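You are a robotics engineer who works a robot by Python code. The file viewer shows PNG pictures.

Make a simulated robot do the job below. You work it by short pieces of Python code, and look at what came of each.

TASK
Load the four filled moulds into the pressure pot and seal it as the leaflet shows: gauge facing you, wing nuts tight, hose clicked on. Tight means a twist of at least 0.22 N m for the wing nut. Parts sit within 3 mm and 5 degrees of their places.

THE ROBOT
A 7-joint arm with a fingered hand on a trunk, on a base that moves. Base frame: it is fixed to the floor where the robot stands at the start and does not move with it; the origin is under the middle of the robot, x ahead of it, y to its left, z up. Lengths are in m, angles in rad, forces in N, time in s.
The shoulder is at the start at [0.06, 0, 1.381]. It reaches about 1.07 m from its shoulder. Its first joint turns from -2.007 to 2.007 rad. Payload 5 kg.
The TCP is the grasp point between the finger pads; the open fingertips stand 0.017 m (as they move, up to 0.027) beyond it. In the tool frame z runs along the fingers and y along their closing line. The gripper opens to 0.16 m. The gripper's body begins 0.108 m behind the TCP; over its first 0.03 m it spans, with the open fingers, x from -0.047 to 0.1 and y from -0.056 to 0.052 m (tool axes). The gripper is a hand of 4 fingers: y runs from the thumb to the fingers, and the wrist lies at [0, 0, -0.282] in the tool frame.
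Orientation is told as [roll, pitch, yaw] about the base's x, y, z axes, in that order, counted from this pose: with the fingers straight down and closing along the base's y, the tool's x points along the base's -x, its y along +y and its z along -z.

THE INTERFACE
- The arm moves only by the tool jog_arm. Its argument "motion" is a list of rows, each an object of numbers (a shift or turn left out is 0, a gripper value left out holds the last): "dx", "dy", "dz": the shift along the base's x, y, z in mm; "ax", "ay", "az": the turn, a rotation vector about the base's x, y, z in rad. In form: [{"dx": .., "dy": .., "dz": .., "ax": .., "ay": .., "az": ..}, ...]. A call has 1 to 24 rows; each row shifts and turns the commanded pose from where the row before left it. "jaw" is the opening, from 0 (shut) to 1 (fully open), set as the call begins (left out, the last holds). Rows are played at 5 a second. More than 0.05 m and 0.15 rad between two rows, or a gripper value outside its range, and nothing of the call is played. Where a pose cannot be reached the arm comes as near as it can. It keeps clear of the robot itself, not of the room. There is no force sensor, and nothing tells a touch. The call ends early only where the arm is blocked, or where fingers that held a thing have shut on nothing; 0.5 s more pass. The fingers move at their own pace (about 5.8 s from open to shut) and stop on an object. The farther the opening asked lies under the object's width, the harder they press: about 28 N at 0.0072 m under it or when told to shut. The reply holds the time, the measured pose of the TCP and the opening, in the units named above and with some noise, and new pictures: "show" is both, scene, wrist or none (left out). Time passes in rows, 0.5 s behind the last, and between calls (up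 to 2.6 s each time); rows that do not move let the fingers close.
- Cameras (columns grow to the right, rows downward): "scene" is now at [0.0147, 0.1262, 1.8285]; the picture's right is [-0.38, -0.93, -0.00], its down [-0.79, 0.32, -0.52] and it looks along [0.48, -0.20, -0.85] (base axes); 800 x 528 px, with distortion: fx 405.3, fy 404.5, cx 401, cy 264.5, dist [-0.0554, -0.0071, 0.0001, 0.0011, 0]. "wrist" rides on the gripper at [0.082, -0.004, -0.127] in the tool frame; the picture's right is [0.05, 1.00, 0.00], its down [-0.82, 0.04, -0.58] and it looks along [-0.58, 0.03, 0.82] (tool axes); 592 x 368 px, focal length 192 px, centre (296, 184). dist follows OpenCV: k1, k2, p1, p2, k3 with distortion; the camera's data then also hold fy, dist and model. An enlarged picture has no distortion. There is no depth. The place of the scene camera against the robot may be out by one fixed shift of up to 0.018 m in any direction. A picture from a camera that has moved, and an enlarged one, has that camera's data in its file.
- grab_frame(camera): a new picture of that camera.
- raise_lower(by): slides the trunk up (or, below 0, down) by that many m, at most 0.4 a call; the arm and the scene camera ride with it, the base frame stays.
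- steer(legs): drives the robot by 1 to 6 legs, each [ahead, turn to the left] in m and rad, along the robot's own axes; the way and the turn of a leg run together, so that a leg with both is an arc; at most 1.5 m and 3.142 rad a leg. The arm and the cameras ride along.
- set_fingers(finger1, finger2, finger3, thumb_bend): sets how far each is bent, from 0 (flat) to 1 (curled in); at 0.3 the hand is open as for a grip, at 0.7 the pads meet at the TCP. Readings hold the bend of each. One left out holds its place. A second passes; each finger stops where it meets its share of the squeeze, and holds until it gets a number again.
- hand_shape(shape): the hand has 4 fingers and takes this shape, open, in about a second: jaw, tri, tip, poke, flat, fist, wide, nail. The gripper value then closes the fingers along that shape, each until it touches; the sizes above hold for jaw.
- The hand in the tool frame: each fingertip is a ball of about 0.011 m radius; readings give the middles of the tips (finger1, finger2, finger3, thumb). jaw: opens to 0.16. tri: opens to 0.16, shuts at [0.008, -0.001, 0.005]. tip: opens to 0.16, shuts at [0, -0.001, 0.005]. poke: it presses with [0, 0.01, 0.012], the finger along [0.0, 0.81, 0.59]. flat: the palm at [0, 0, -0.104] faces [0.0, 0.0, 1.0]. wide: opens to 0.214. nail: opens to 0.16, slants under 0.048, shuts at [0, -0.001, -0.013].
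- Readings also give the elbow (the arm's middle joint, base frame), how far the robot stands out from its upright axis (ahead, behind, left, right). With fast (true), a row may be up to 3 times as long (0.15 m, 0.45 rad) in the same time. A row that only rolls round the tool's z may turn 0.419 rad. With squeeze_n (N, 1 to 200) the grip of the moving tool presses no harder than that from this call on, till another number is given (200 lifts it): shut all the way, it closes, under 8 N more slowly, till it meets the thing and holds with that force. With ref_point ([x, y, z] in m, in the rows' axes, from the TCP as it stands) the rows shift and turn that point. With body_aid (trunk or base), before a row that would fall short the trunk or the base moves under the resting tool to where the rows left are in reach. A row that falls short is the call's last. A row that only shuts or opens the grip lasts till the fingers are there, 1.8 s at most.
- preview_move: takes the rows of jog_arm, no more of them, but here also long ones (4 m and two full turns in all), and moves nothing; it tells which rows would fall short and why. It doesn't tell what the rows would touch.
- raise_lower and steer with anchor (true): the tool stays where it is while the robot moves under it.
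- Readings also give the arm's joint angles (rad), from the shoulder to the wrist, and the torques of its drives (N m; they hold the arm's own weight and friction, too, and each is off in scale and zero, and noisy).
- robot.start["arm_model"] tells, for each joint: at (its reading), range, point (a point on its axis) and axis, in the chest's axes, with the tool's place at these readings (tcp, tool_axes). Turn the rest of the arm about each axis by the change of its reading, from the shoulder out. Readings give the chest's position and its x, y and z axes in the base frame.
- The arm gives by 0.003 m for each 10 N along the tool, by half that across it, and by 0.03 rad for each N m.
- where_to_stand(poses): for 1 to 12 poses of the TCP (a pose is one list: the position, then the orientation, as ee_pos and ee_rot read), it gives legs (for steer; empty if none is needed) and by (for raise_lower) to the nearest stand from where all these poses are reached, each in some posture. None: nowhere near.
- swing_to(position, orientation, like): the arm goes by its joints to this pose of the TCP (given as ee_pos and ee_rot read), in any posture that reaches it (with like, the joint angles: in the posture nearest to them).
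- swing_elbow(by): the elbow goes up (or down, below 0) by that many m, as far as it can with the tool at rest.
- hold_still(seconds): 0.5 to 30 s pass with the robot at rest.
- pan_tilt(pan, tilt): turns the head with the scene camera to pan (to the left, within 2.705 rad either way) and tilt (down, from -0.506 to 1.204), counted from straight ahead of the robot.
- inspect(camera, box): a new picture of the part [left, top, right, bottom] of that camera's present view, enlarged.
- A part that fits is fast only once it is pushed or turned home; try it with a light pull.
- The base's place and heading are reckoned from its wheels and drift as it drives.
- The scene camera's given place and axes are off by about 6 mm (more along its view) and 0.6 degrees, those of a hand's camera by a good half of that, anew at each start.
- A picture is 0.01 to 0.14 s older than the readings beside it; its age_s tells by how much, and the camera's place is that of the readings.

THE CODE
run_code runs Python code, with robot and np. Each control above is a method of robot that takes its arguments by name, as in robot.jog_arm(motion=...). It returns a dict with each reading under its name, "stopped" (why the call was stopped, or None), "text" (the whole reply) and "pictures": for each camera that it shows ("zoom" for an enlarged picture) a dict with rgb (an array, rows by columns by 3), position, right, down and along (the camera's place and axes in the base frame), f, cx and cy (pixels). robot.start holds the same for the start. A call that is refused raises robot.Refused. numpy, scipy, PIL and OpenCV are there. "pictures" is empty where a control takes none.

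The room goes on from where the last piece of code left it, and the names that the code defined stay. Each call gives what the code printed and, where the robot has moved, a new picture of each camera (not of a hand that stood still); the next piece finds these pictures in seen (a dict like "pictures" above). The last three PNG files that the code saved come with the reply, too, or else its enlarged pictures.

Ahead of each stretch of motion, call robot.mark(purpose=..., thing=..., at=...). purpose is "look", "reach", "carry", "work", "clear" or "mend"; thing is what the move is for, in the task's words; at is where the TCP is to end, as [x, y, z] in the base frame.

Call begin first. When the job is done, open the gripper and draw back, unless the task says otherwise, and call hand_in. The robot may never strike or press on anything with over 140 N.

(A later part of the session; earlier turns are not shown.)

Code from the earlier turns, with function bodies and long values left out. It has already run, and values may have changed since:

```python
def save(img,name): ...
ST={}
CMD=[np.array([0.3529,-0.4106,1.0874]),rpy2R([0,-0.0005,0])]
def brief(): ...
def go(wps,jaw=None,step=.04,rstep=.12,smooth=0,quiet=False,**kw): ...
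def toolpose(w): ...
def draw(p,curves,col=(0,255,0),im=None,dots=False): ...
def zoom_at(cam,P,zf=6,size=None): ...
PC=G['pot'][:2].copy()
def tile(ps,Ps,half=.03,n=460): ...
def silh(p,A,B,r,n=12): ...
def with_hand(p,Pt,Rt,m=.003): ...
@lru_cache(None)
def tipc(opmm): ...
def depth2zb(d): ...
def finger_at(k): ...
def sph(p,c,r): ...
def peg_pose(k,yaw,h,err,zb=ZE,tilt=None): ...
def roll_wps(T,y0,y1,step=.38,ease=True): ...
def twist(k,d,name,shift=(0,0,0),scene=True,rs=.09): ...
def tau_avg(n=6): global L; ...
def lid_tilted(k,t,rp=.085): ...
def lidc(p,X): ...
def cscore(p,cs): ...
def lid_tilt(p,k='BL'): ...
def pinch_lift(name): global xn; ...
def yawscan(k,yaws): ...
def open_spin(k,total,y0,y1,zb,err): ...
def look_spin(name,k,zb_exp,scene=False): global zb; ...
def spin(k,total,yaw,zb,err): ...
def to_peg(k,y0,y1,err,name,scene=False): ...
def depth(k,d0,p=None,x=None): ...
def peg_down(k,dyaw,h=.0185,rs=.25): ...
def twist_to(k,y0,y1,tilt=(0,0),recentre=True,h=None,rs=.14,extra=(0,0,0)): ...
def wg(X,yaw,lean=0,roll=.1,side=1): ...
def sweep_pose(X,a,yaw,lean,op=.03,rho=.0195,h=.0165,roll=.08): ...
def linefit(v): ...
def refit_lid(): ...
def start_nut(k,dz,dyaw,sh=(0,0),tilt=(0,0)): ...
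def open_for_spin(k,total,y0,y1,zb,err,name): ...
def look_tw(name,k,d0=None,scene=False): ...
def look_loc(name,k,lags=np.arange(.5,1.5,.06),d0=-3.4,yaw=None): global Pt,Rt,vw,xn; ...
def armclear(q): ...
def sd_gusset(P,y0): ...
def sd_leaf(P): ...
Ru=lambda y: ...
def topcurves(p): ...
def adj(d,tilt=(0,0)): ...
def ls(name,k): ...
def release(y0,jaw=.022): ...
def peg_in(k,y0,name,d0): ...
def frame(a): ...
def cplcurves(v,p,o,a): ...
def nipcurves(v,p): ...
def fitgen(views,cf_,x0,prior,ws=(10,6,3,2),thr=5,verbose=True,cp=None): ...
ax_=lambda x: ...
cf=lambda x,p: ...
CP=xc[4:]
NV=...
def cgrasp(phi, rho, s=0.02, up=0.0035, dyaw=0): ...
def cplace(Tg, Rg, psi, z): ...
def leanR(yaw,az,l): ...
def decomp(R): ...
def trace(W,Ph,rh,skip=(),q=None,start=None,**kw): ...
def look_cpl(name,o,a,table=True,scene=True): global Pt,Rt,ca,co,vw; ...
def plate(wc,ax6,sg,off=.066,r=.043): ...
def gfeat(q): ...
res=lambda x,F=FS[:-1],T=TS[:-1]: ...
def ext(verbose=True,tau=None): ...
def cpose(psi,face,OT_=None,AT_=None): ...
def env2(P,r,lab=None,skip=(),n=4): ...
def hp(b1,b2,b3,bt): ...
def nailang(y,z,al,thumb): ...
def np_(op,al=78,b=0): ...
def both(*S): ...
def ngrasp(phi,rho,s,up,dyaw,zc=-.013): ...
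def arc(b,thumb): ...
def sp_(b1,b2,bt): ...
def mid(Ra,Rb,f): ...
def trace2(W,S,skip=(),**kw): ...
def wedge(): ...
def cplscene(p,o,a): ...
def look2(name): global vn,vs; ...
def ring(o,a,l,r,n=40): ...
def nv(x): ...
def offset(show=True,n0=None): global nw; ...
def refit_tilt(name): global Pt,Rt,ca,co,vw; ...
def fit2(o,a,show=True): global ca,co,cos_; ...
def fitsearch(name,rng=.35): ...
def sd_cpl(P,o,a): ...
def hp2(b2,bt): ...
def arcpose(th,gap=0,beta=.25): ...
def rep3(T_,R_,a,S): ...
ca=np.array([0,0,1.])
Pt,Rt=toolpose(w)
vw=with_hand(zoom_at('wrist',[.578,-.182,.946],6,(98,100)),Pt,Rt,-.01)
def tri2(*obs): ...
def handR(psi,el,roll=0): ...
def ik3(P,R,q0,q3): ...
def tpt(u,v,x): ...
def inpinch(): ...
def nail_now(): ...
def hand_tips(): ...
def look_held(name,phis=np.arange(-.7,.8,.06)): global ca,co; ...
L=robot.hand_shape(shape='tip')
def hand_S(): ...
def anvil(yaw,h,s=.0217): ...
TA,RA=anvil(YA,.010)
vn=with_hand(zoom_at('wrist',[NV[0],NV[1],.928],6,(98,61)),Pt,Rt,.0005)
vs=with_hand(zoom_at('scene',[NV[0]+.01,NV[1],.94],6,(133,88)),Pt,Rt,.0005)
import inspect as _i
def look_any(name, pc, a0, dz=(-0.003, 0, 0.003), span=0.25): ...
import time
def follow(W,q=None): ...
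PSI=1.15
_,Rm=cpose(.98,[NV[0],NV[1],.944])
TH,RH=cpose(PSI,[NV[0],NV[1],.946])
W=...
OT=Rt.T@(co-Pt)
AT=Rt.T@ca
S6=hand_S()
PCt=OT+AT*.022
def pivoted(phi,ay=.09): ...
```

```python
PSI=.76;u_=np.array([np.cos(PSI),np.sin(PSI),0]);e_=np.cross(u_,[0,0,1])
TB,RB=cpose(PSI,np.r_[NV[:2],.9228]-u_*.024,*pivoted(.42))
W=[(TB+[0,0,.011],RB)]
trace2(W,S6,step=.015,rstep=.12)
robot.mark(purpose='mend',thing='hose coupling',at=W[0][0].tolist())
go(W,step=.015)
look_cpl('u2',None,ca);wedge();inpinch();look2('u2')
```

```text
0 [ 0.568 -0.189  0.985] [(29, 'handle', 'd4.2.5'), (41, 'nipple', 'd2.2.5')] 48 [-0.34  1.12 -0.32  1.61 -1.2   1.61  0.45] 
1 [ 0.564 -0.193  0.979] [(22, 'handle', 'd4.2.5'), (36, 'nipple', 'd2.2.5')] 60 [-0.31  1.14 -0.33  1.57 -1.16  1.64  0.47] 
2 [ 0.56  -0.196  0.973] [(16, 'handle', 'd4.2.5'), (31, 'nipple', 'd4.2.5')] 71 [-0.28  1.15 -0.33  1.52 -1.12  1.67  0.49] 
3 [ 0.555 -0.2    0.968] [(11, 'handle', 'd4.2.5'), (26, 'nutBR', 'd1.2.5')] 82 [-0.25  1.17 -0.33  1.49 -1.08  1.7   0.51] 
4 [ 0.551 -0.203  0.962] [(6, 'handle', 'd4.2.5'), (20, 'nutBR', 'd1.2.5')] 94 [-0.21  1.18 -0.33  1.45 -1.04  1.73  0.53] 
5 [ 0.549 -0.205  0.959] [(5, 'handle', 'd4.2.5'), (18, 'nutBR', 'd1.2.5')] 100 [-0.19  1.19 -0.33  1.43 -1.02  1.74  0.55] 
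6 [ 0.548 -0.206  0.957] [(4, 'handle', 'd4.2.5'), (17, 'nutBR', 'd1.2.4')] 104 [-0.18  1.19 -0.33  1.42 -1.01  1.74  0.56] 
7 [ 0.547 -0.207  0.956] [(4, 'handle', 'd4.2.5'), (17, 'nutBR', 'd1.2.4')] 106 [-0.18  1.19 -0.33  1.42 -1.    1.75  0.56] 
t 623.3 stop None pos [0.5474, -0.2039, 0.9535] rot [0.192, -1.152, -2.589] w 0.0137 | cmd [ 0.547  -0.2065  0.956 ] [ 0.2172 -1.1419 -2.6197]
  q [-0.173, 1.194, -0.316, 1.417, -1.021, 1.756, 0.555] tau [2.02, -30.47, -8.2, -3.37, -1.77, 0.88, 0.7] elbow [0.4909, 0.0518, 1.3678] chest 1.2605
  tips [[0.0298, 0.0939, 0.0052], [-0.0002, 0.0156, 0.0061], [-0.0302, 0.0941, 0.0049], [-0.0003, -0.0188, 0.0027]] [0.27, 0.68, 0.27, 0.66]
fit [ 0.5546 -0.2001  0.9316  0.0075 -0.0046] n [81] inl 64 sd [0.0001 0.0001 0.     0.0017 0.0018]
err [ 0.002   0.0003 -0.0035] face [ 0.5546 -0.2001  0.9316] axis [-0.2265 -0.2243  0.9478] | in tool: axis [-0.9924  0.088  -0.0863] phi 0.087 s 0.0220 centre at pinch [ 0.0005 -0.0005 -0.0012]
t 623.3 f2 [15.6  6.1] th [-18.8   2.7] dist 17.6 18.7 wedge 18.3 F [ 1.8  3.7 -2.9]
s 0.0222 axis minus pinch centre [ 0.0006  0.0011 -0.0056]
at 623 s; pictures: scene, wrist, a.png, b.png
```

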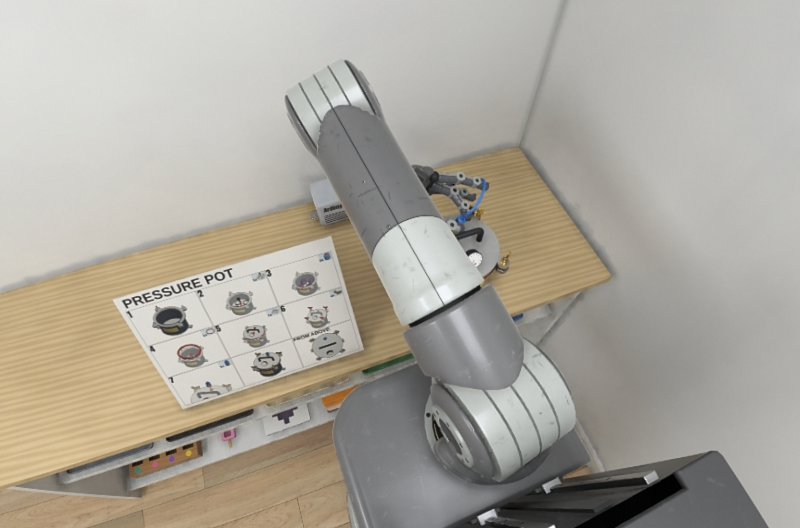

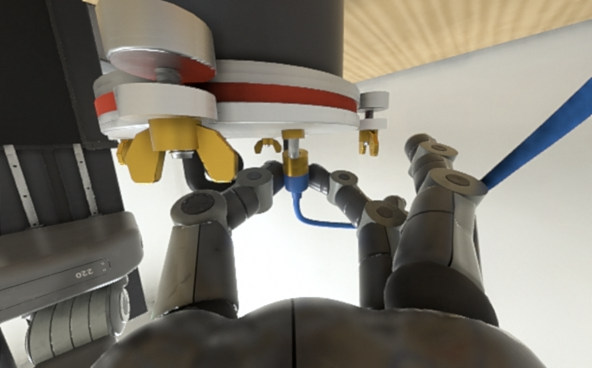

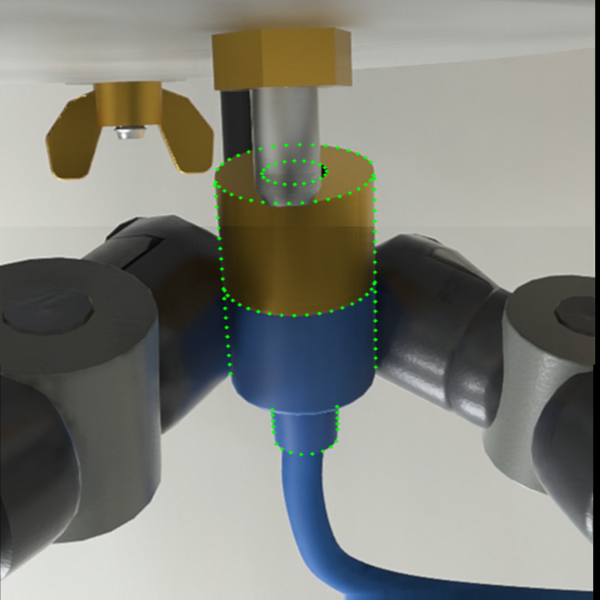

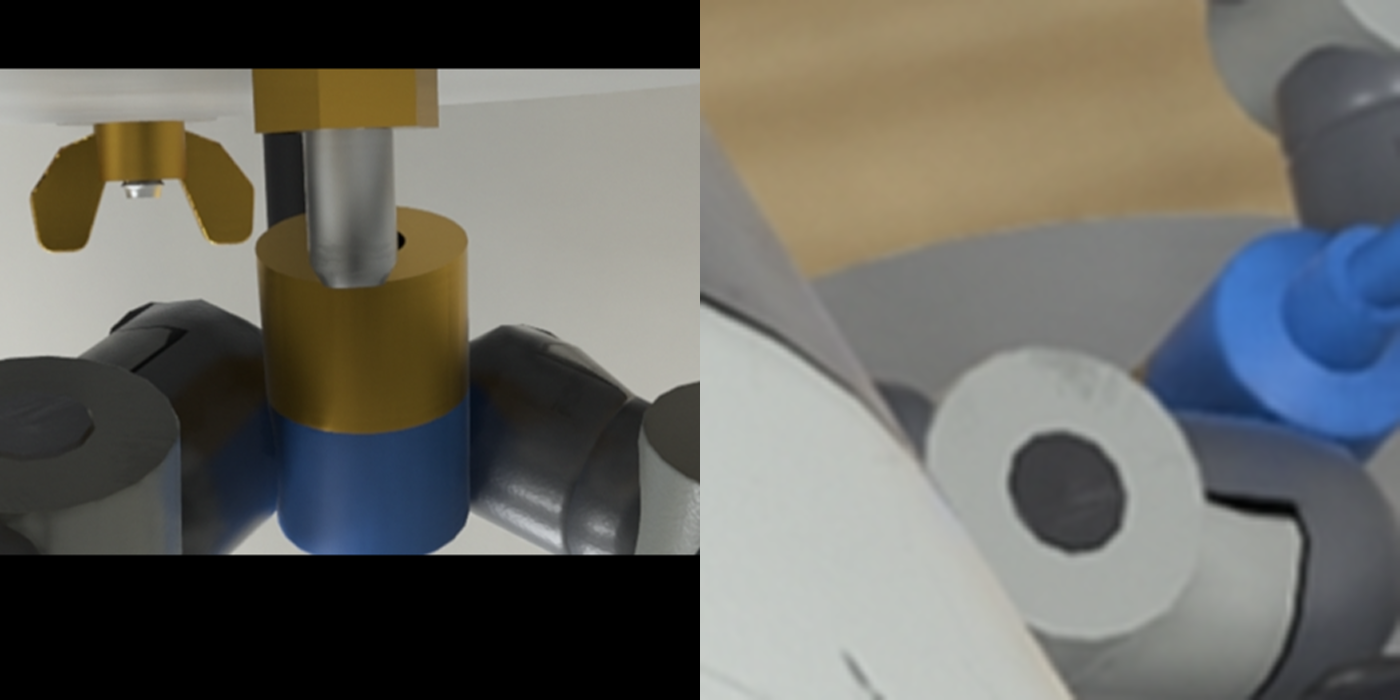

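```python
a=robot.inspect(camera='scene',box=[400,150,533,262])['pictures']['zoom'];save(a['rgb'],'a.png')
b=robot.inspect(camera='wrist',box=[296,60,592,290])['pictures']['zoom'];save(b['rgb'],'b.png')
c=robot.inspect(camera='wrist',box=[170,130,320,230])['pictures']['zoom'];save(c['rgb'],'c.png')
ext()
```

```text
force on tool [ 1.8  3.7 -2.9] dtau [ 2.24 -1.   -2.98  0.77 -0.81  0.11  0.45] resid [ 0.3  -0.62 -0.58 -0.1   0.15 -0.05  0.45]
at 623 s; pictures: a.png, b.png, c.png
```

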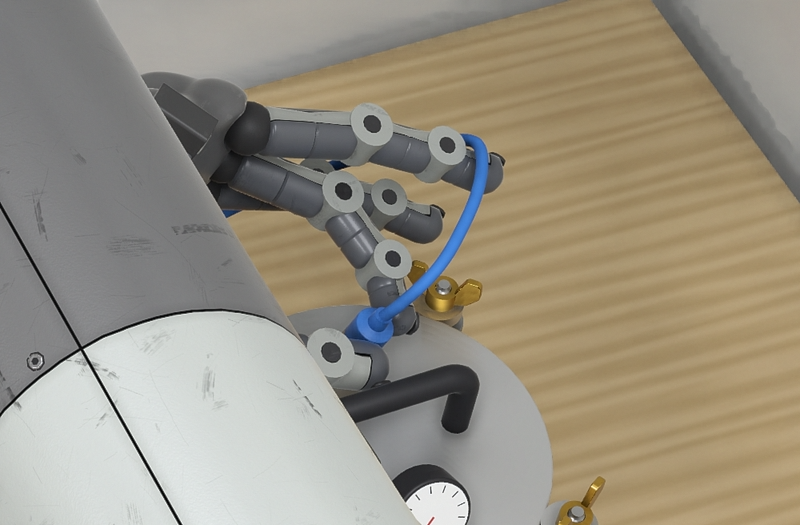

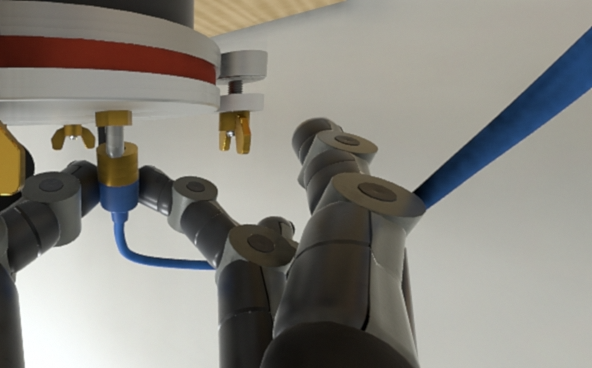

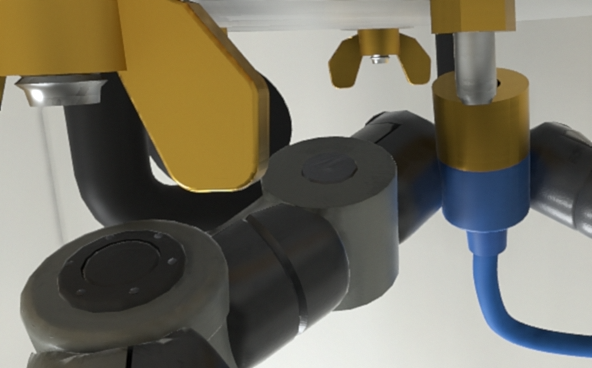

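```python
def nipfit(v,show=True):
    def cs(x,p):
        n=nv(x);c=silh(p,[x[0],x[1],n[5]+.001],[x[0],x[1],x[2]-.004],n[4],10);A=n[7]+np.arange(6)*np.pi/3;H=np.c_[x[0]+n[6]*np.cos(A),x[1]+n[6]*np.sin(A)];d=p['position'][:2]-x[:2];d/=np.linalg.norm(d)
        for h in H:
            if (h-x[:2])@d>-.0035: c.append(np.linspace([*h,n[5]-.005],[*h,n[5]-.001],8))
        for i in range(6):
            a,b=H[i],H[(i+1)%6]
            if ((a+b)/2-x[:2])@d>.003: c.append(np.linspace([*a,n[5]],[*b,n[5]],8)[1:-1])
        return c
    C=[NV[:3]+v['right']*i+v['down']*j for i in np.arange(-.004,.0041,.0005) for j in np.arange(-.004,.0041,.0005)]
    n0=len(np.vstack(cs(C[0],v)));x0=C[int(cscore(v,[cs(c,v) for c in C]).argmax())]
    x,_=fitgen([v],cs,x0,[.004]*3,ws=(6,4,2),cp=[1e-6]*6)
    if show: save(tile([dict(v,rgb=draw(v,cs(x,v),dots=True))],[x],.03,700),'b.png')
    return x
nw=nipfit(vw);print(nw,(co-nw)@u_,(co-nw)@e_,(co-nw)[2])
```

```text
fit [ 0.5631 -0.1911  0.9347] n [62] inl 55 sd [0.0002 0.0002 0.    ]
[ 0.5631 -0.1911  0.9347] -0.012331534228878897 0.0006972076467246513 -0.003128210485583538
at 623 s; pictures: b.png
```

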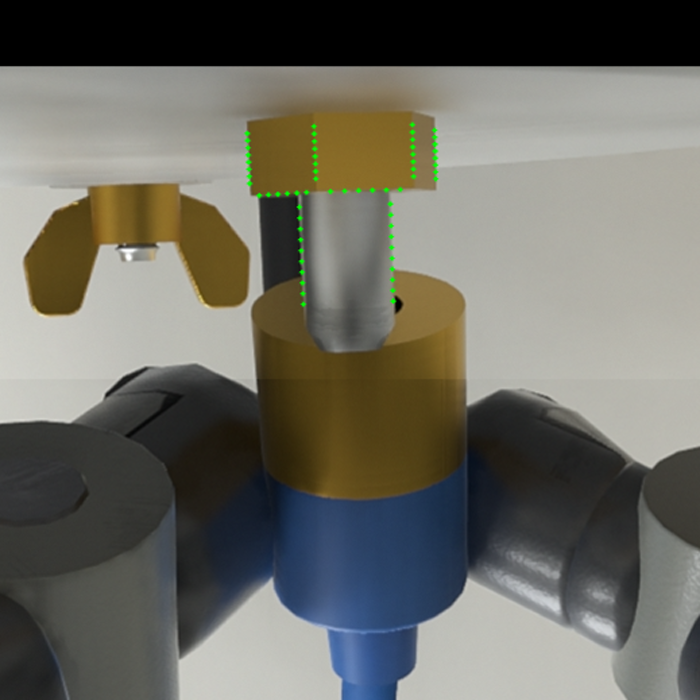

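```python
_,RB2=cpose(PSI,NV[:3],*pivoted(.35))
T0_=CMD[0].copy()
W=[(T0_+[0,0,-.0005],RB2),(T0_+[0,0,-.0085]-e_*.0004,RB2,.003),(T0_+[0,0,-.0085]-e_*.0004+u_*.004,RB,.0015)]
robot.mark(purpose='mend',thing='hose coupling',at=W[-1][0].tolist())
go(W,step=.003)
look_cpl('u3',None,ca,table=False);wedge();inpinch();nw=nipfit(vw);print(nw,(co-nw)@u_,(co-nw)@e_,(co-nw)[2]);ext()
```

```text
t 625.0 stop None pos [0.549, -0.2049, 0.9475] rot [0.217, -1.148, -2.621] w 0.0132 | cmd [ 0.5497 -0.2035  0.9475] [ 0.2172 -1.1419 -2.6197]
  q [-0.173, 1.213, -0.316, 1.396, -1.014, 1.761, 0.564] tau [-1.18, -30.61, -4.31, -5.48, -1.11, 0.59, 0.46] elbow [0.4922, 0.0548, 1.3623] chest 1.2605
  tips [[0.0298, 0.0939, 0.0052], [-0.0002, 0.0156, 0.0061], [-0.0302, 0.0941, 0.0049], [-0.0002, -0.0191, 0.004]] [0.27, 0.67, 0.27, 0.66]
fit [ 0.5558 -0.2001  0.9234 -0.1226  0.1124] n [69] inl 59 sd [0.0002 0.0002 0.     0.0026 0.0024]
err [ 0.0023 -0.0005 -0.0021] face [ 0.5558 -0.2001  0.9234] axis [-0.1556 -0.1459  0.977 ] | in tool: axis [-0.9763  0.094  -0.1948] phi 0.197 s 0.0217 centre at pinch [ 0.001  -0.0004 -0.0004]
t 625.0 f2 [15.6  6.1] th [-19.1   4. ] dist 17.3 19.2 wedge 18.2 F [-2.5 -1.4 -0.7]
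s 0.0217 axis minus pinch centre [ 0.0012  0.0013 -0.0055]
fit [ 0.5637 -0.1896  0.9338] n [62] inl 55 sd [0.0002 0.0002 0.    ]
[ 0.5637 -0.1896  0.9338] -0.012927349890126878 0.0021545242806720872 -0.010358156670193686
force on tool [-2.5 -1.4 -0.7] dtau [-0.96 -0.97  0.93 -1.34 -0.15 -0.18  0.21] resid [ 0.14  0.13  0.45 -0.1  -0.05  0.03  0.21]
at 625 s; pictures: scene, wrist, a.png, b.png
```

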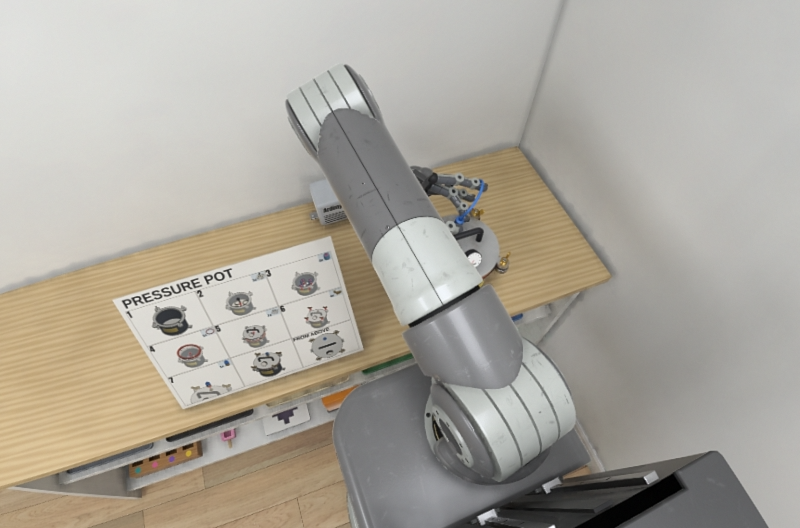

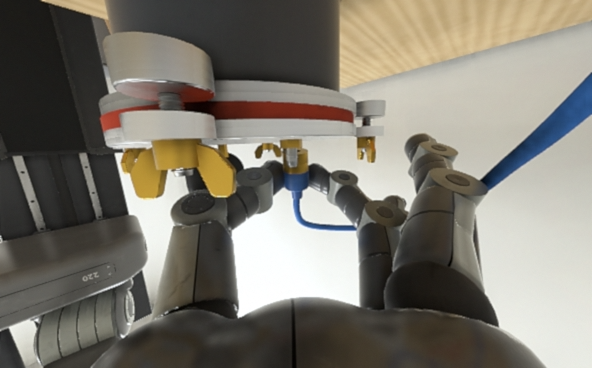

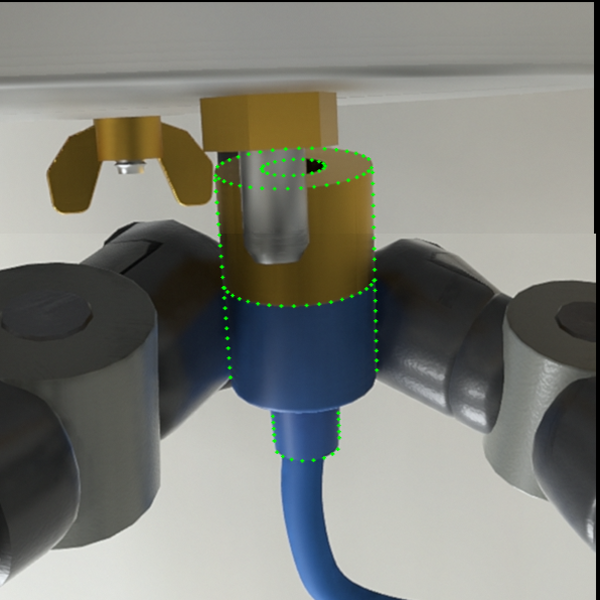

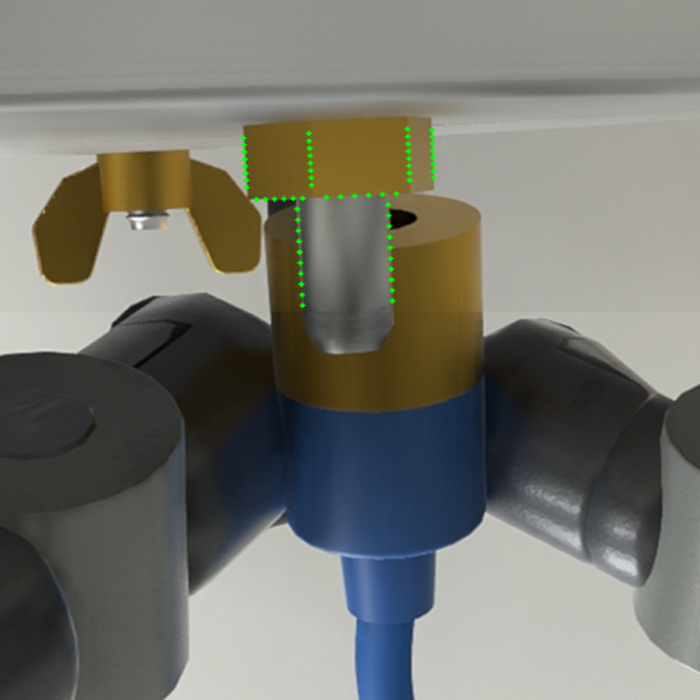

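```python
_,RB3=cpose(PSI,NV[:3],*pivoted(.48))
T_=CMD[0]+u_*.005-e_*.0016
robot.mark(purpose='mend',thing='hose coupling',at=T_.tolist())
go([(T_,RB3)],step=.0015)
look_cpl('u4',None,ca,table=False);wedge();inpinch();nw=nipfit(vw);print(nw,(co-nw)@u_,(co-nw)@e_,(co-nw)[2]);ext()
```

```text
t 626.0 stop None pos [0.5517, -0.2, 0.9465] rot [0.19, -1.098, -2.596] w 0.0125 | cmd [ 0.5522 -0.1989  0.9475] [ 0.1925 -1.0831 -2.5987]
  q [-0.161, 1.178, -0.3, 1.422, -0.988, 1.716, 0.586] tau [-2.97, -30.98, -1.06, -6.2, -0.11, 0.53, 0.5] elbow [0.4863, 0.0442, 1.3739] chest 1.2604
  tips [[0.0298, 0.0939, 0.0052], [-0.0002, 0.0156, 0.0061], [-0.0302, 0.0941, 0.0049], [-0.0009, -0.0177, 0.0023]] [0.27, 0.67, 0.27, 0.67]
fit [ 0.5548 -0.2004  0.9237 -0.0012  0.1026] n [65] inl 52 sd [0.0002 0.0002 0.     0.0033 0.0035]
err [ 0.0004 -0.0021 -0.0003] face [ 0.5548 -0.2004  0.9237] axis [-0.0077  0.0064  0.9999] | in tool: axis [-0.8905  0.0783 -0.4483] phi 0.466 s 0.0212 centre at pinch [ 0.003   0.0006 -0.0008]
t 626.0 f2 [15.6  6.1] th [-17.7   2.3] dist 16.8 18.9 wedge 20.2 F [-4.1 -5.4  1.2]
s 0.0220 axis minus pinch centre [ 0.0028  0.0017 -0.0053]
fit [ 0.5623 -0.1906  0.9352] n [63] inl 46 sd [0.0002 0.0002 0.    ]
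[ 0.5623 -0.1906  0.9352] -0.012182544310517617 0.001916486280467093 -0.01146740753560016
force on tool [-4.1 -5.4  1.2] dtau [-2.75 -1.46  3.78 -1.9   0.81 -0.25  0.25] resid [ 0.4  -0.4   0.93  0.21 -0.05 -0.01  0.25]
at 626 s; pictures: scene, wrist, a.png, b.png
```

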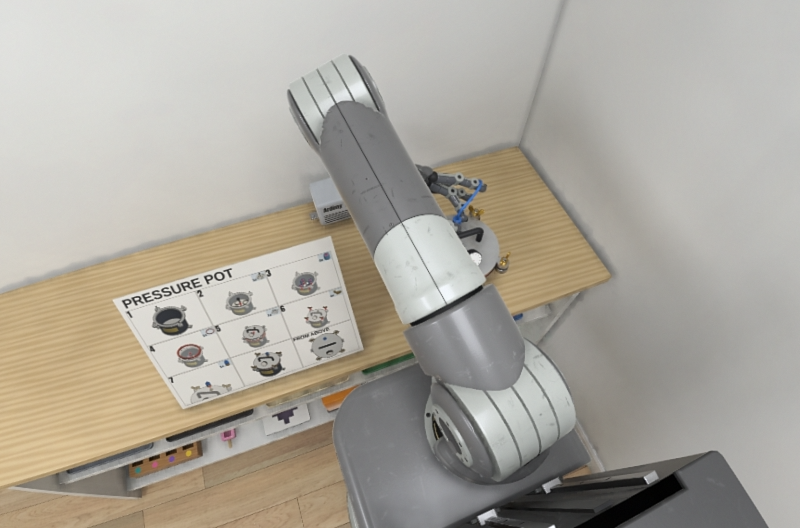

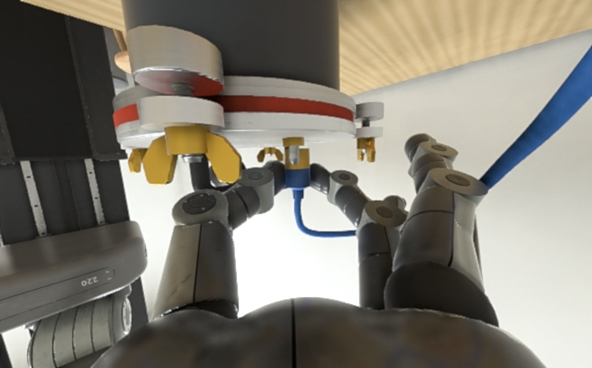

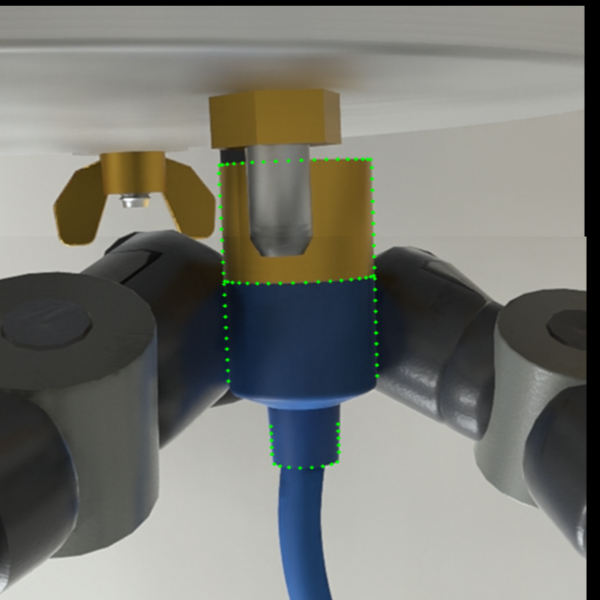

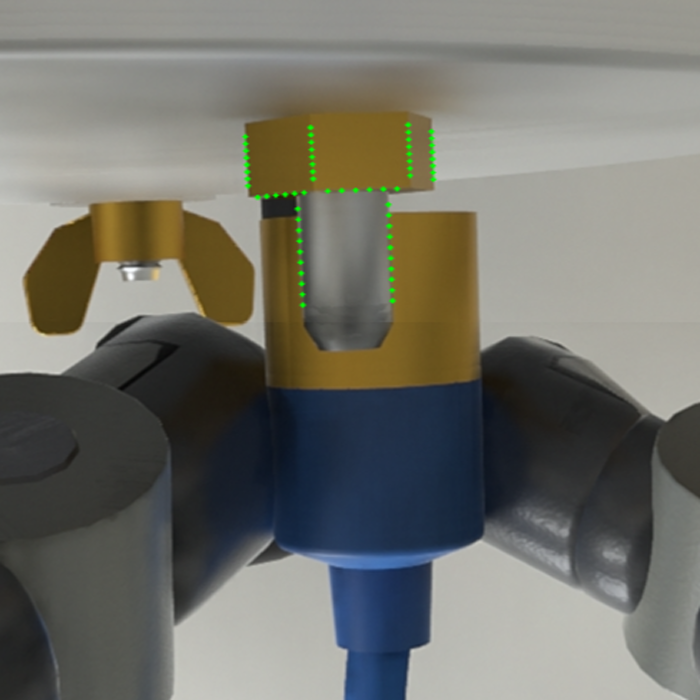

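```python
look2('u4');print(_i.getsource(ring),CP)
def topfit(o,a,show=True):
    # shoulder ring and neck of the upright coupling in the scene zoom, height given
    def cs(x,p):
        oo=np.r_[x,o[2]];return [ring(oo,a,CP[2]-.0004,CP[0])]+silh(p,oo+a*.012,oo+a*.028,CP[0],14)+silh(p,oo+a*.033,oo+a*.039,CP[4],6)
    C=[o[:2]+[i,j] for i in np.arange(-.004,.0041,.0005) for j in np.arange(-.004,.0041,.0005)]
    v=dict(vs);v.pop('occ');x0=C[int(cscore(v,[cs(c,v) for c in C]).argmax())]
    x,_=fitgen([v],cs,x0,[.004]*2,ws=(4,3,2),cp=[1e-6]*6)
    x=x-_[0]['n'][:2]*0
    if show: save(tile([dict(v,rgb=draw(v,[c[::2] for c in cs(x,v)],dots=True))],[o+a*.022],.03,800),'c.png')
    return np.r_[x,o[2]]
cs_=topfit(NV[:3]+co-nw,ca);print((cs_-NV[:3])@u_,(cs_-NV[:3])@e_, vs['position'],ST['an1']['vs']['position'])
```

```text
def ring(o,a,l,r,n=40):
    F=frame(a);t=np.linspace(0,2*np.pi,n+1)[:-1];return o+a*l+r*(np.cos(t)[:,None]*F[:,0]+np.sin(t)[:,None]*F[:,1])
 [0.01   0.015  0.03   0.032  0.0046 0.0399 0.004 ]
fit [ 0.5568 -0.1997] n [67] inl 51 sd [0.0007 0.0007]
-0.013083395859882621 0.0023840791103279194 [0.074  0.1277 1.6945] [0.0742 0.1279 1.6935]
at 626 s; pictures: b.png, c.png
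```

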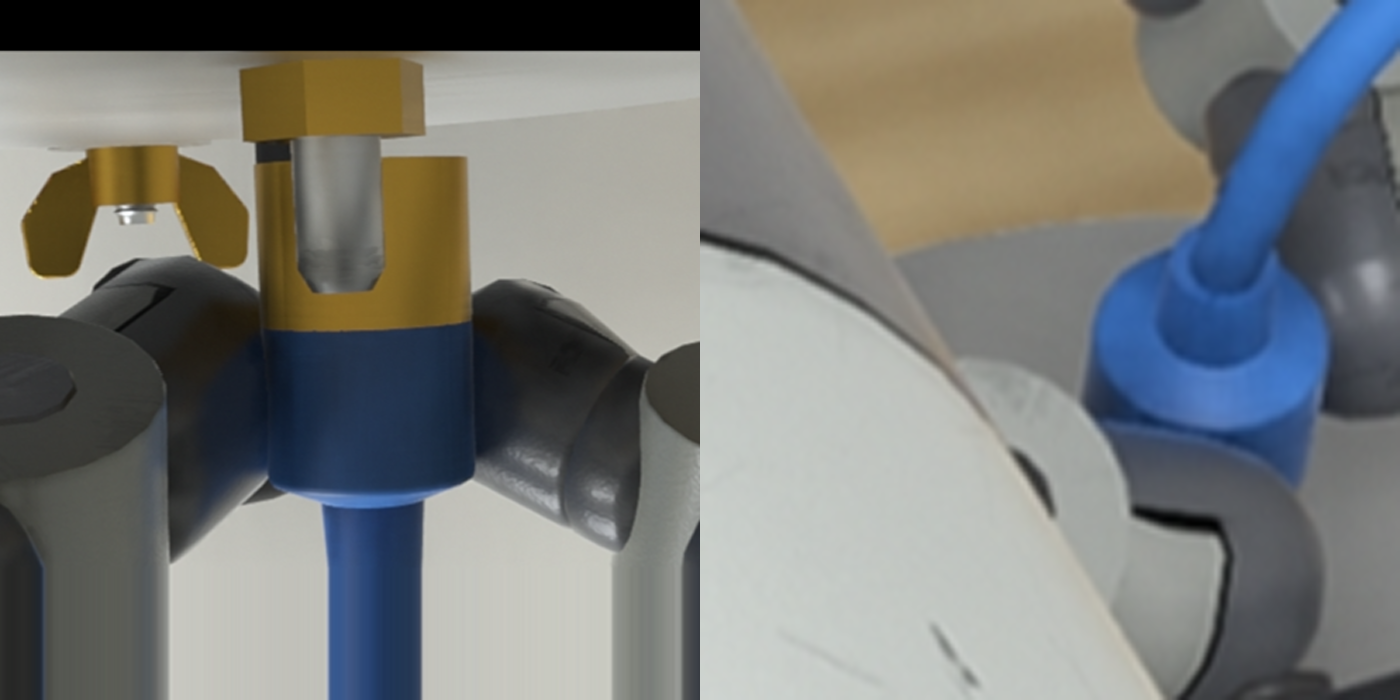

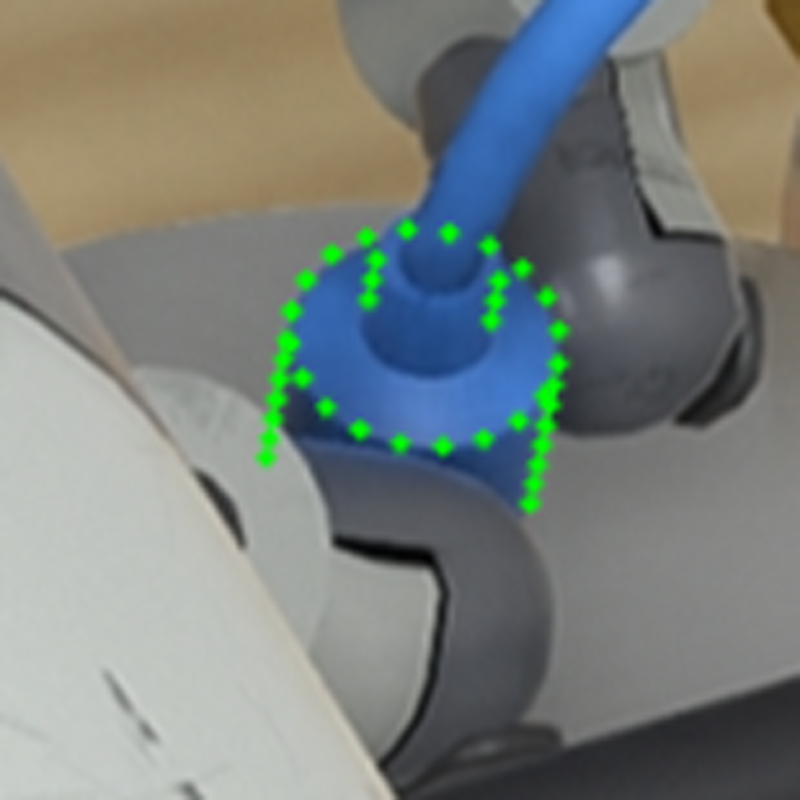

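```python
T0_=CMD[0].copy()
W=[(T0_-u_*.0028+[0,0,.001],RB3),(T0_-u_*.0028+[0,0,.0145],RB3,.007),(T0_+u_*.004+[0,0,.0165],RB3,.008),(T0_+u_*.0108-e_*.001+[0,0,.015],RB3,.004)]
robot.mark(purpose='carry',thing='hose coupling',at=W[-1][0].tolist())
go(W,step=.003)
def gauge_(name):
    global nw,cs_
    look_cpl(name,None,ca);wedge();inpinch();look2(name);nw=nipfit(vn,False);cs_=topfit(NV[:3]+co-nw,ca)
    print('wrist u %.2f e %.2f h %.2f | scene u %.2f e %.2f | tilt u %.3f e %.3f'%(1e3*(co-nw)@u_,1e3*(co-nw)@e_,1e3*(co-nw)[2],1e3*(cs_-NV[:3])@u_,1e3*(cs_-NV[:3])@e_,ca@u_,ca@e_));f=ext(False);print('F u %.1f e %.1f z %.1f'%(f@u_,f@e_,f[2]))
gauge_('u5')
```

```text
t 627.9 stop None pos [0.561, -0.1895, 0.9635] rot [0.189, -1.09, -2.591] w 0.0005 | cmd [ 0.5593 -0.1907  0.9625] [ 0.1925 -1.0831 -2.5987]
  q [-0.18, 1.15, -0.304, 1.421, -0.988, 1.745, 0.562] tau [-0.18, -30.42, -5.03, -4.54, -1.27, 0.53, 0.53] elbow [0.4844, 0.0563, 1.3832] chest 1.2617
  tips [[0.0299, 0.112, -0.0052], [0.0, 0.0054, 0.0043], [-0.0294, 0.1112, -0.0059], [0.0001, -0.0126, 0.0027]] [0.13, 0.72, 0.13, 0.69]
fit [ 0.5694 -0.183   0.9401 -0.0533  0.1441] n [18] inl 11 sd [0.0005 0.0005 0.0033 0.0016 0.0016]
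err [ 0.0013  0.0019 -0.0007] face [ 0.5694 -0.183   0.9401] axis [-0.1552 -0.0535  0.9864] | in tool: axis [-0.9477  0.0239 -0.3181] phi 0.324 s 0.0216 centre at pinch [ 0.0037 -0.     -0.0061]
t 627.9 f2 [5.4 4.3] th [-12.6   2.7] dist 12.3 15.8 wedge 50.4 F [-0.8  0.6 -0.7]
s 0.0219 axis minus pinch centre [ 0.0033  0.0036 -0.0097]
fit [ 0.5619 -0.1899  0.9352] n [25] inl 23 sd [0.0003 0.0003 0.0001]
fit [ 0.5665 -0.1817] n [26] inl 9 sd [0.0007 0.0006]
wrist u 10.20 e 0.17 h 4.83 | scene u 6.35 e -3.95 | tilt u -0.149 e -0.068
F u -0.2 e -1.0 z -0.7
at 629 s; pictures: scene, wrist, a.png, b.png, c.png
```

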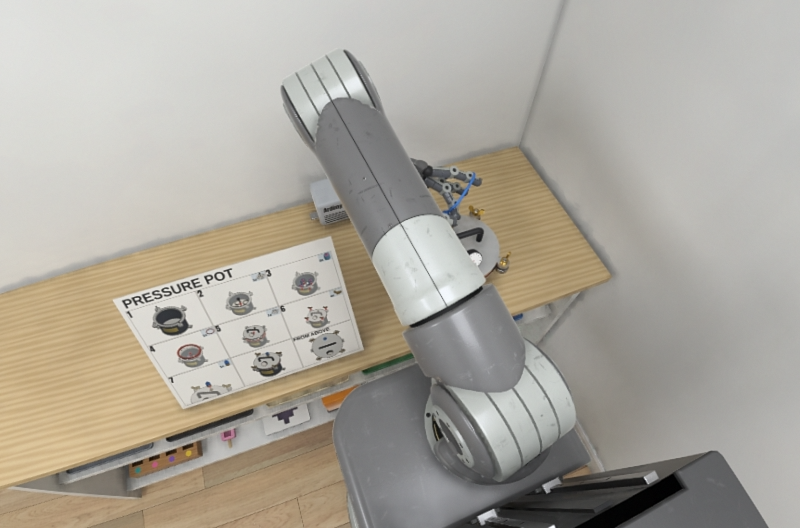

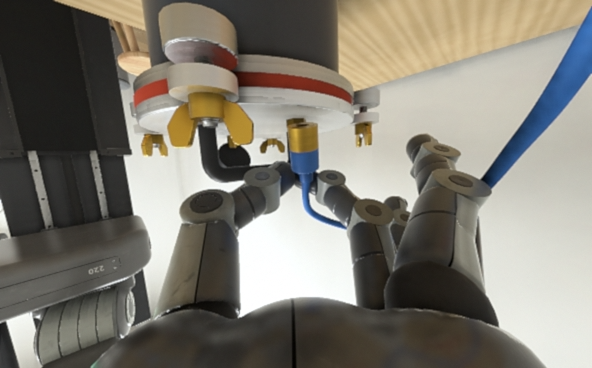

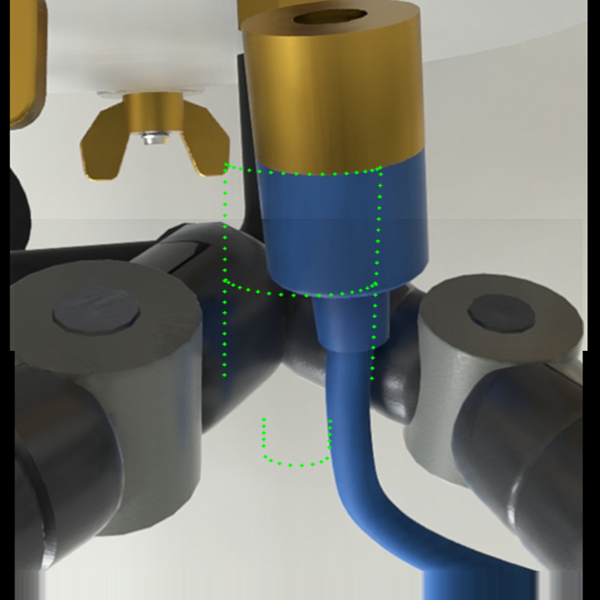

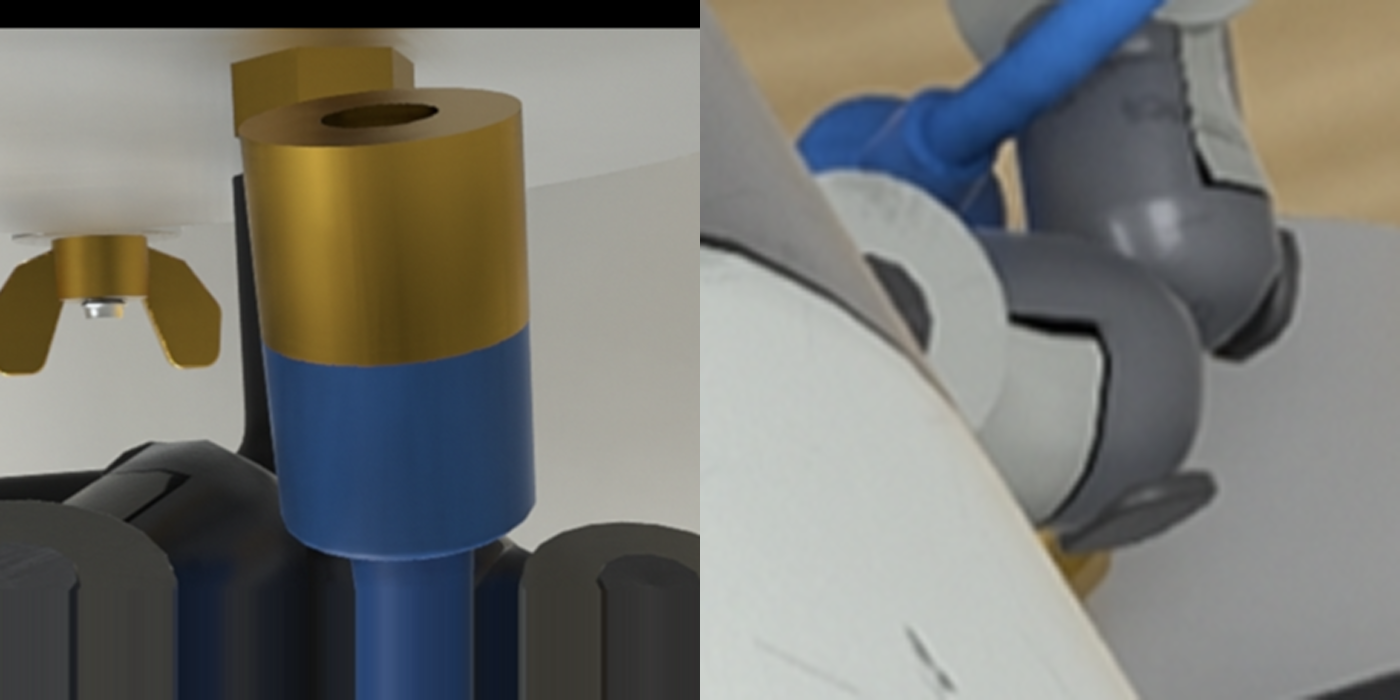

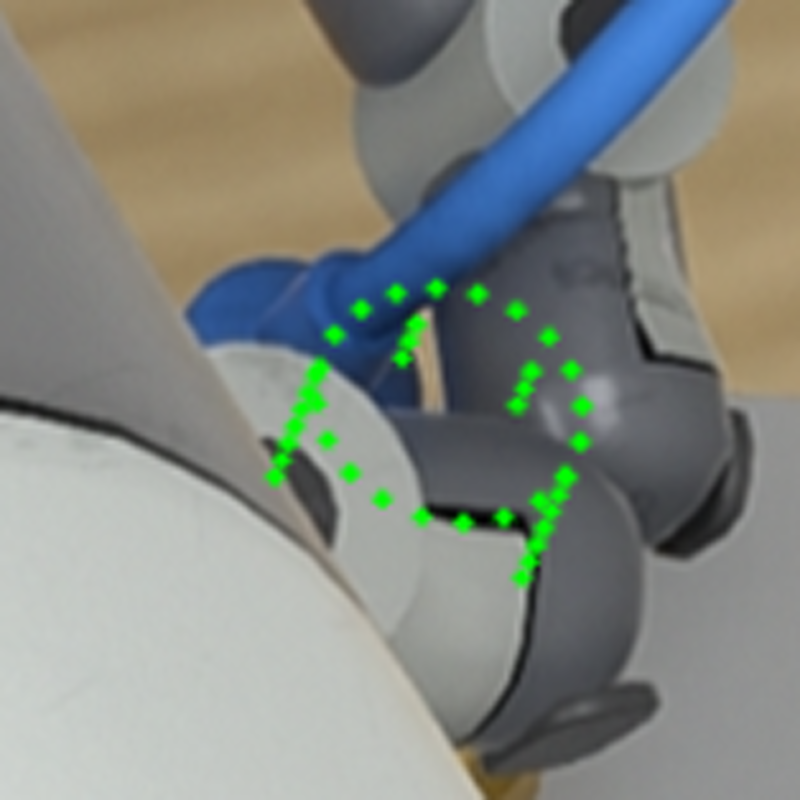

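```python
brief()
t0=time.time()
ref=robot.grab_frame(camera='wrist')['pictures']['wrist'];Pt,Rt=toolpose(ref)
pc=NV[:3]+u_*.026+e_*.005+[0,0,.012]
v=with_hand(zoom_at('wrist',pc,6,(98,100)),Pt,Rt,.0005);v.pop('occ');C=[]
for du in np.arange(-.008,.0081,.004):
  for de in np.arange(-.003,.0031,.001):
    for dz in np.arange(-.008,.0081,.001):
      for tu in (-.3,-.15):
        for te in (0,.05,.1):
            a=np.array([0,0,1.])+u_*tu+e_*te;a/=np.linalg.norm(a);C.append((pc+u_*du+e_*de+[0,0,dz]-a*.02,a))
sc=cscore(v,[cplcurves(CP,v,*c) for c in C]);o,a=C[int(sc.argmax())]
look_cpl('h0',o,a);wedge();inpinch();print(time.time()-t0)
print('u %.1f e %.1f z %.4f tilt u %.3f e %.3f'%(1e3*(co-NV[:3])@u_,1e3*(co-NV[:3])@e_,co[2],ca@u_,ca@e_),'r from pot centre',np.linalg.norm(co[:2]-PC[:2]),PC)
a=robot.inspect(camera='scene',box=[400,150,533,262])['pictures']['zoom'];save(a['rgb'],'b.png')
b=robot.inspect(camera='wrist',box=[250,100,500,270])['pictures']['zoom'];save(b['rgb'],'c.png')
```

```text
t 627.9 stop None pos [0.561, -0.1895, 0.9635] rot [0.189, -1.09, -2.591] w 0.0005 | cmd [ 0.5593 -0.1907  0.9625] [ 0.1925 -1.0831 -2.5987]
  q [-0.18, 1.15, -0.304, 1.421, -0.988, 1.745, 0.562] tau [-0.18, -30.42, -5.03, -4.54, -1.27, 0.53, 0.53] elbow [0.4844, 0.0563, 1.3832] chest 1.2617
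  tips [[0.0299, 0.112, -0.0052], [0.0, 0.0054, 0.0043], [-0.0294, 0.1112, -0.0059], [0.0001, -0.0126, 0.0027]] [0.13, 0.72, 0.13, 0.69]
fit [ 0.5845 -0.1739  0.9245 -0.0262  0.0354] n [123] inl 110 sd [0.0001 0.0001 0.     0.0012 0.0012]
err [ 0.0013  0.0019 -0.0007] face [ 0.5845 -0.1739  0.9245] axis [-0.2097 -0.2562  0.9436] | in tool: axis [-0.9807  0.137  -0.1394] phi 0.141 s 0.0433 centre at pinch [ 0.0036  0.0071 -0.0134]
t 627.9 f2 [5.4 4.3] th [-12.6   2.7] dist 18.2 25.6 wedge 67.8 F [-0.8  0.6 -0.7]
s 0.0430 axis minus pinch centre [ 0.0039  0.0106 -0.0169]
5.897760629653931
u 24.7 e 2.7 z 0.9245 tilt u -0.328 e 0.041 r from pot centre 0.07813950252471513 [ 0.5077 -0.1884]
at 629 s; pictures: a.png, b.png, c.png
```

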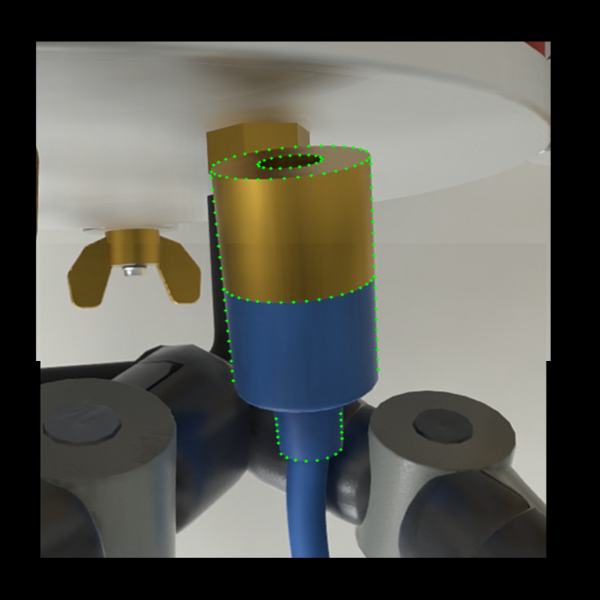

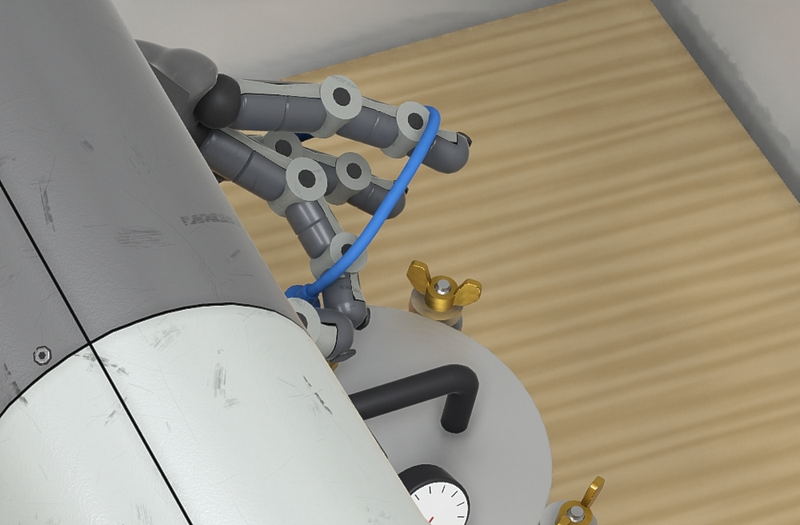

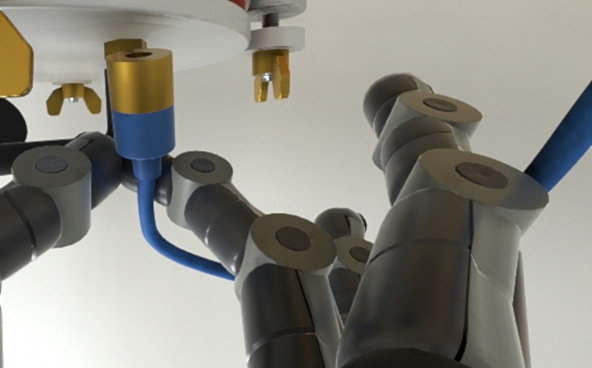

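```python
S7=hand_S();T0_=CMD[0].copy()
d=np.r_[NV[:2]-co[:2],0]
for du,dz in((0,.0135),(0,.008),(0,.005),(.004,.003),(.008,0),(.014,-.005),(.014,-.012)):
    T_=T0_+d+u_*du+[0,0,dz];print(du,dz,T_,env2(S7[0]@RB3.T+T_,S7[1],S7[2],(),3))
ot=Rt.T@(co-Pt);at=Rt.T@ca;print(ot,at)
for i in list(range(24,36))+list(range(60,72)):
    p=S7[0][i];s=(p-ot)@at;print(S7[2][i],(p*1e3).round(1),S7[1][i],'s %.1f r %.1f'%(s*1e3,1e3*np.linalg.norm(p-ot-at*s)))
```

```text
0 0.0135 [ 0.5395 -0.2058  0.976 ] [(7, 'handle', 'd4.2.5'), (37, 'nutBR', 'd1.2.4'), (39, 'nipple', 'd4.2.5')]
0 0.008 [ 0.5395 -0.2058  0.9705] [(4, 'handle', 'd4.2.5'), (34, 'nutBR', 'd1.2.4'), (35, 'nipple', 'd4.2.5')]
0 0.005 [ 0.5395 -0.2058  0.9675] [(3, 'handle', 'd4.2.5'), (33, 'nipple', 'd4.2.5'), (33, 'nutBR', 'd1.2.3')]
0.004 0.003 [ 0.5424 -0.203   0.9655] [(5, 'handle', 'd4.2.5'), (29, 'nipple', 'd4.2.5'), (33, 'nutBR', 'd1.2.4')]
0.008 0 [ 0.5453 -0.2003  0.9625] [(7, 'handle', 'd4.2.5'), (24, 'nipple', 'd4.2.5'), (32, 'pot', 'd4.2.5')]
0.014 -0.005 [ 0.5497 -0.1961  0.9575] [(11, 'handle', 'd4.2.5'), (17, 'nipple', 'd2.2.5'), (27, 'pot', 'd4.2.5')]
0.014 -0.012 [ 0.5497 -0.1961  0.9505] [(12, 'handle', 'd4.2.2'), (12, 'nipple', 'd2.2.5'), (20, 'pot', 'd4.2.5')]
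[ 0.0461  0.0011 -0.0074] [-0.9807  0.137  -0.1394]
d2.1.0 [  0.   45.4 -47.4] 0.012 s 56.8 r 49.5
d2.1.1 [  0.   41.5 -40.1] 0.0118 s 55.3 r 42.1
d2.1.2 [  0.   37.6 -32.9] 0.0116 s 53.7 r 34.9
d2.1.3 [  0.   33.8 -25.6] 0.0114 s 52.2 r 28.2
d2.1.4 [  0.   29.9 -18.3] 0.0112 s 50.7 r 22.4
d2.1.5 [  0.  26. -11.] 0.011 s 49.1 r 18.5
d2.2.0 [  0.  26. -11.] 0.011 s 49.1 r 18.5
d2.2.1 [ 0.  21.9 -8. ] 0.011 s 48.1 r 15.5
d2.2.2 [ 0.  17.8 -4.9] 0.011 s 47.1 r 13.6
d2.2.3 [ 0.  13.6 -1.8] 0.011 s 46.1 r 13.5
d2.2.4 [0.  9.5 1.2] 0.011 s 45.1 r 15.2
d2.2.5 [0.  5.4 4.3] 0.011 s 44.1 r 18.2
d4.1.0 [  0.  -53.1 -46.6] 0.014 s 43.2 r 68.8
d4.1.1 [  0.  -47.7 -40. ] 0.0138 s 43.0 r 61.0
d4.1.2 [  0.  -42.3 -33.3] 0.0136 s 42.9 r 53.3
d4.1.3 [  0.  -36.9 -26.7] 0.0134 s 42.7 r 46.1
d4.1.4 [  0.  -31.5 -20. ] 0.0132 s 42.5 r 39.3
d4.1.5 [  0.  -26.1 -13.4] 0.013 s 42.3 r 33.4
d4.2.0 [  0.  -26.1 -13.4] 0.013 s 42.3 r 33.4
d4.2.1 [  0.  -23.4 -10.2] 0.013 s 42.2 r 30.8
d4.2.2 [  0.  -20.7  -7. ] 0.013 s 42.1 r 28.7
d4.2.3 [  0.  -18.   -3.7] 0.013 s 42.1 r 27.1
d4.2.4 [  0.  -15.3  -0.5] 0.013 s 42.0 r 26.1
d4.2.5 [  0.  -12.6   2.7] 0.013 s 41.9 r 25.7
at 629 s; pictures: none, as the robot has not moved
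```

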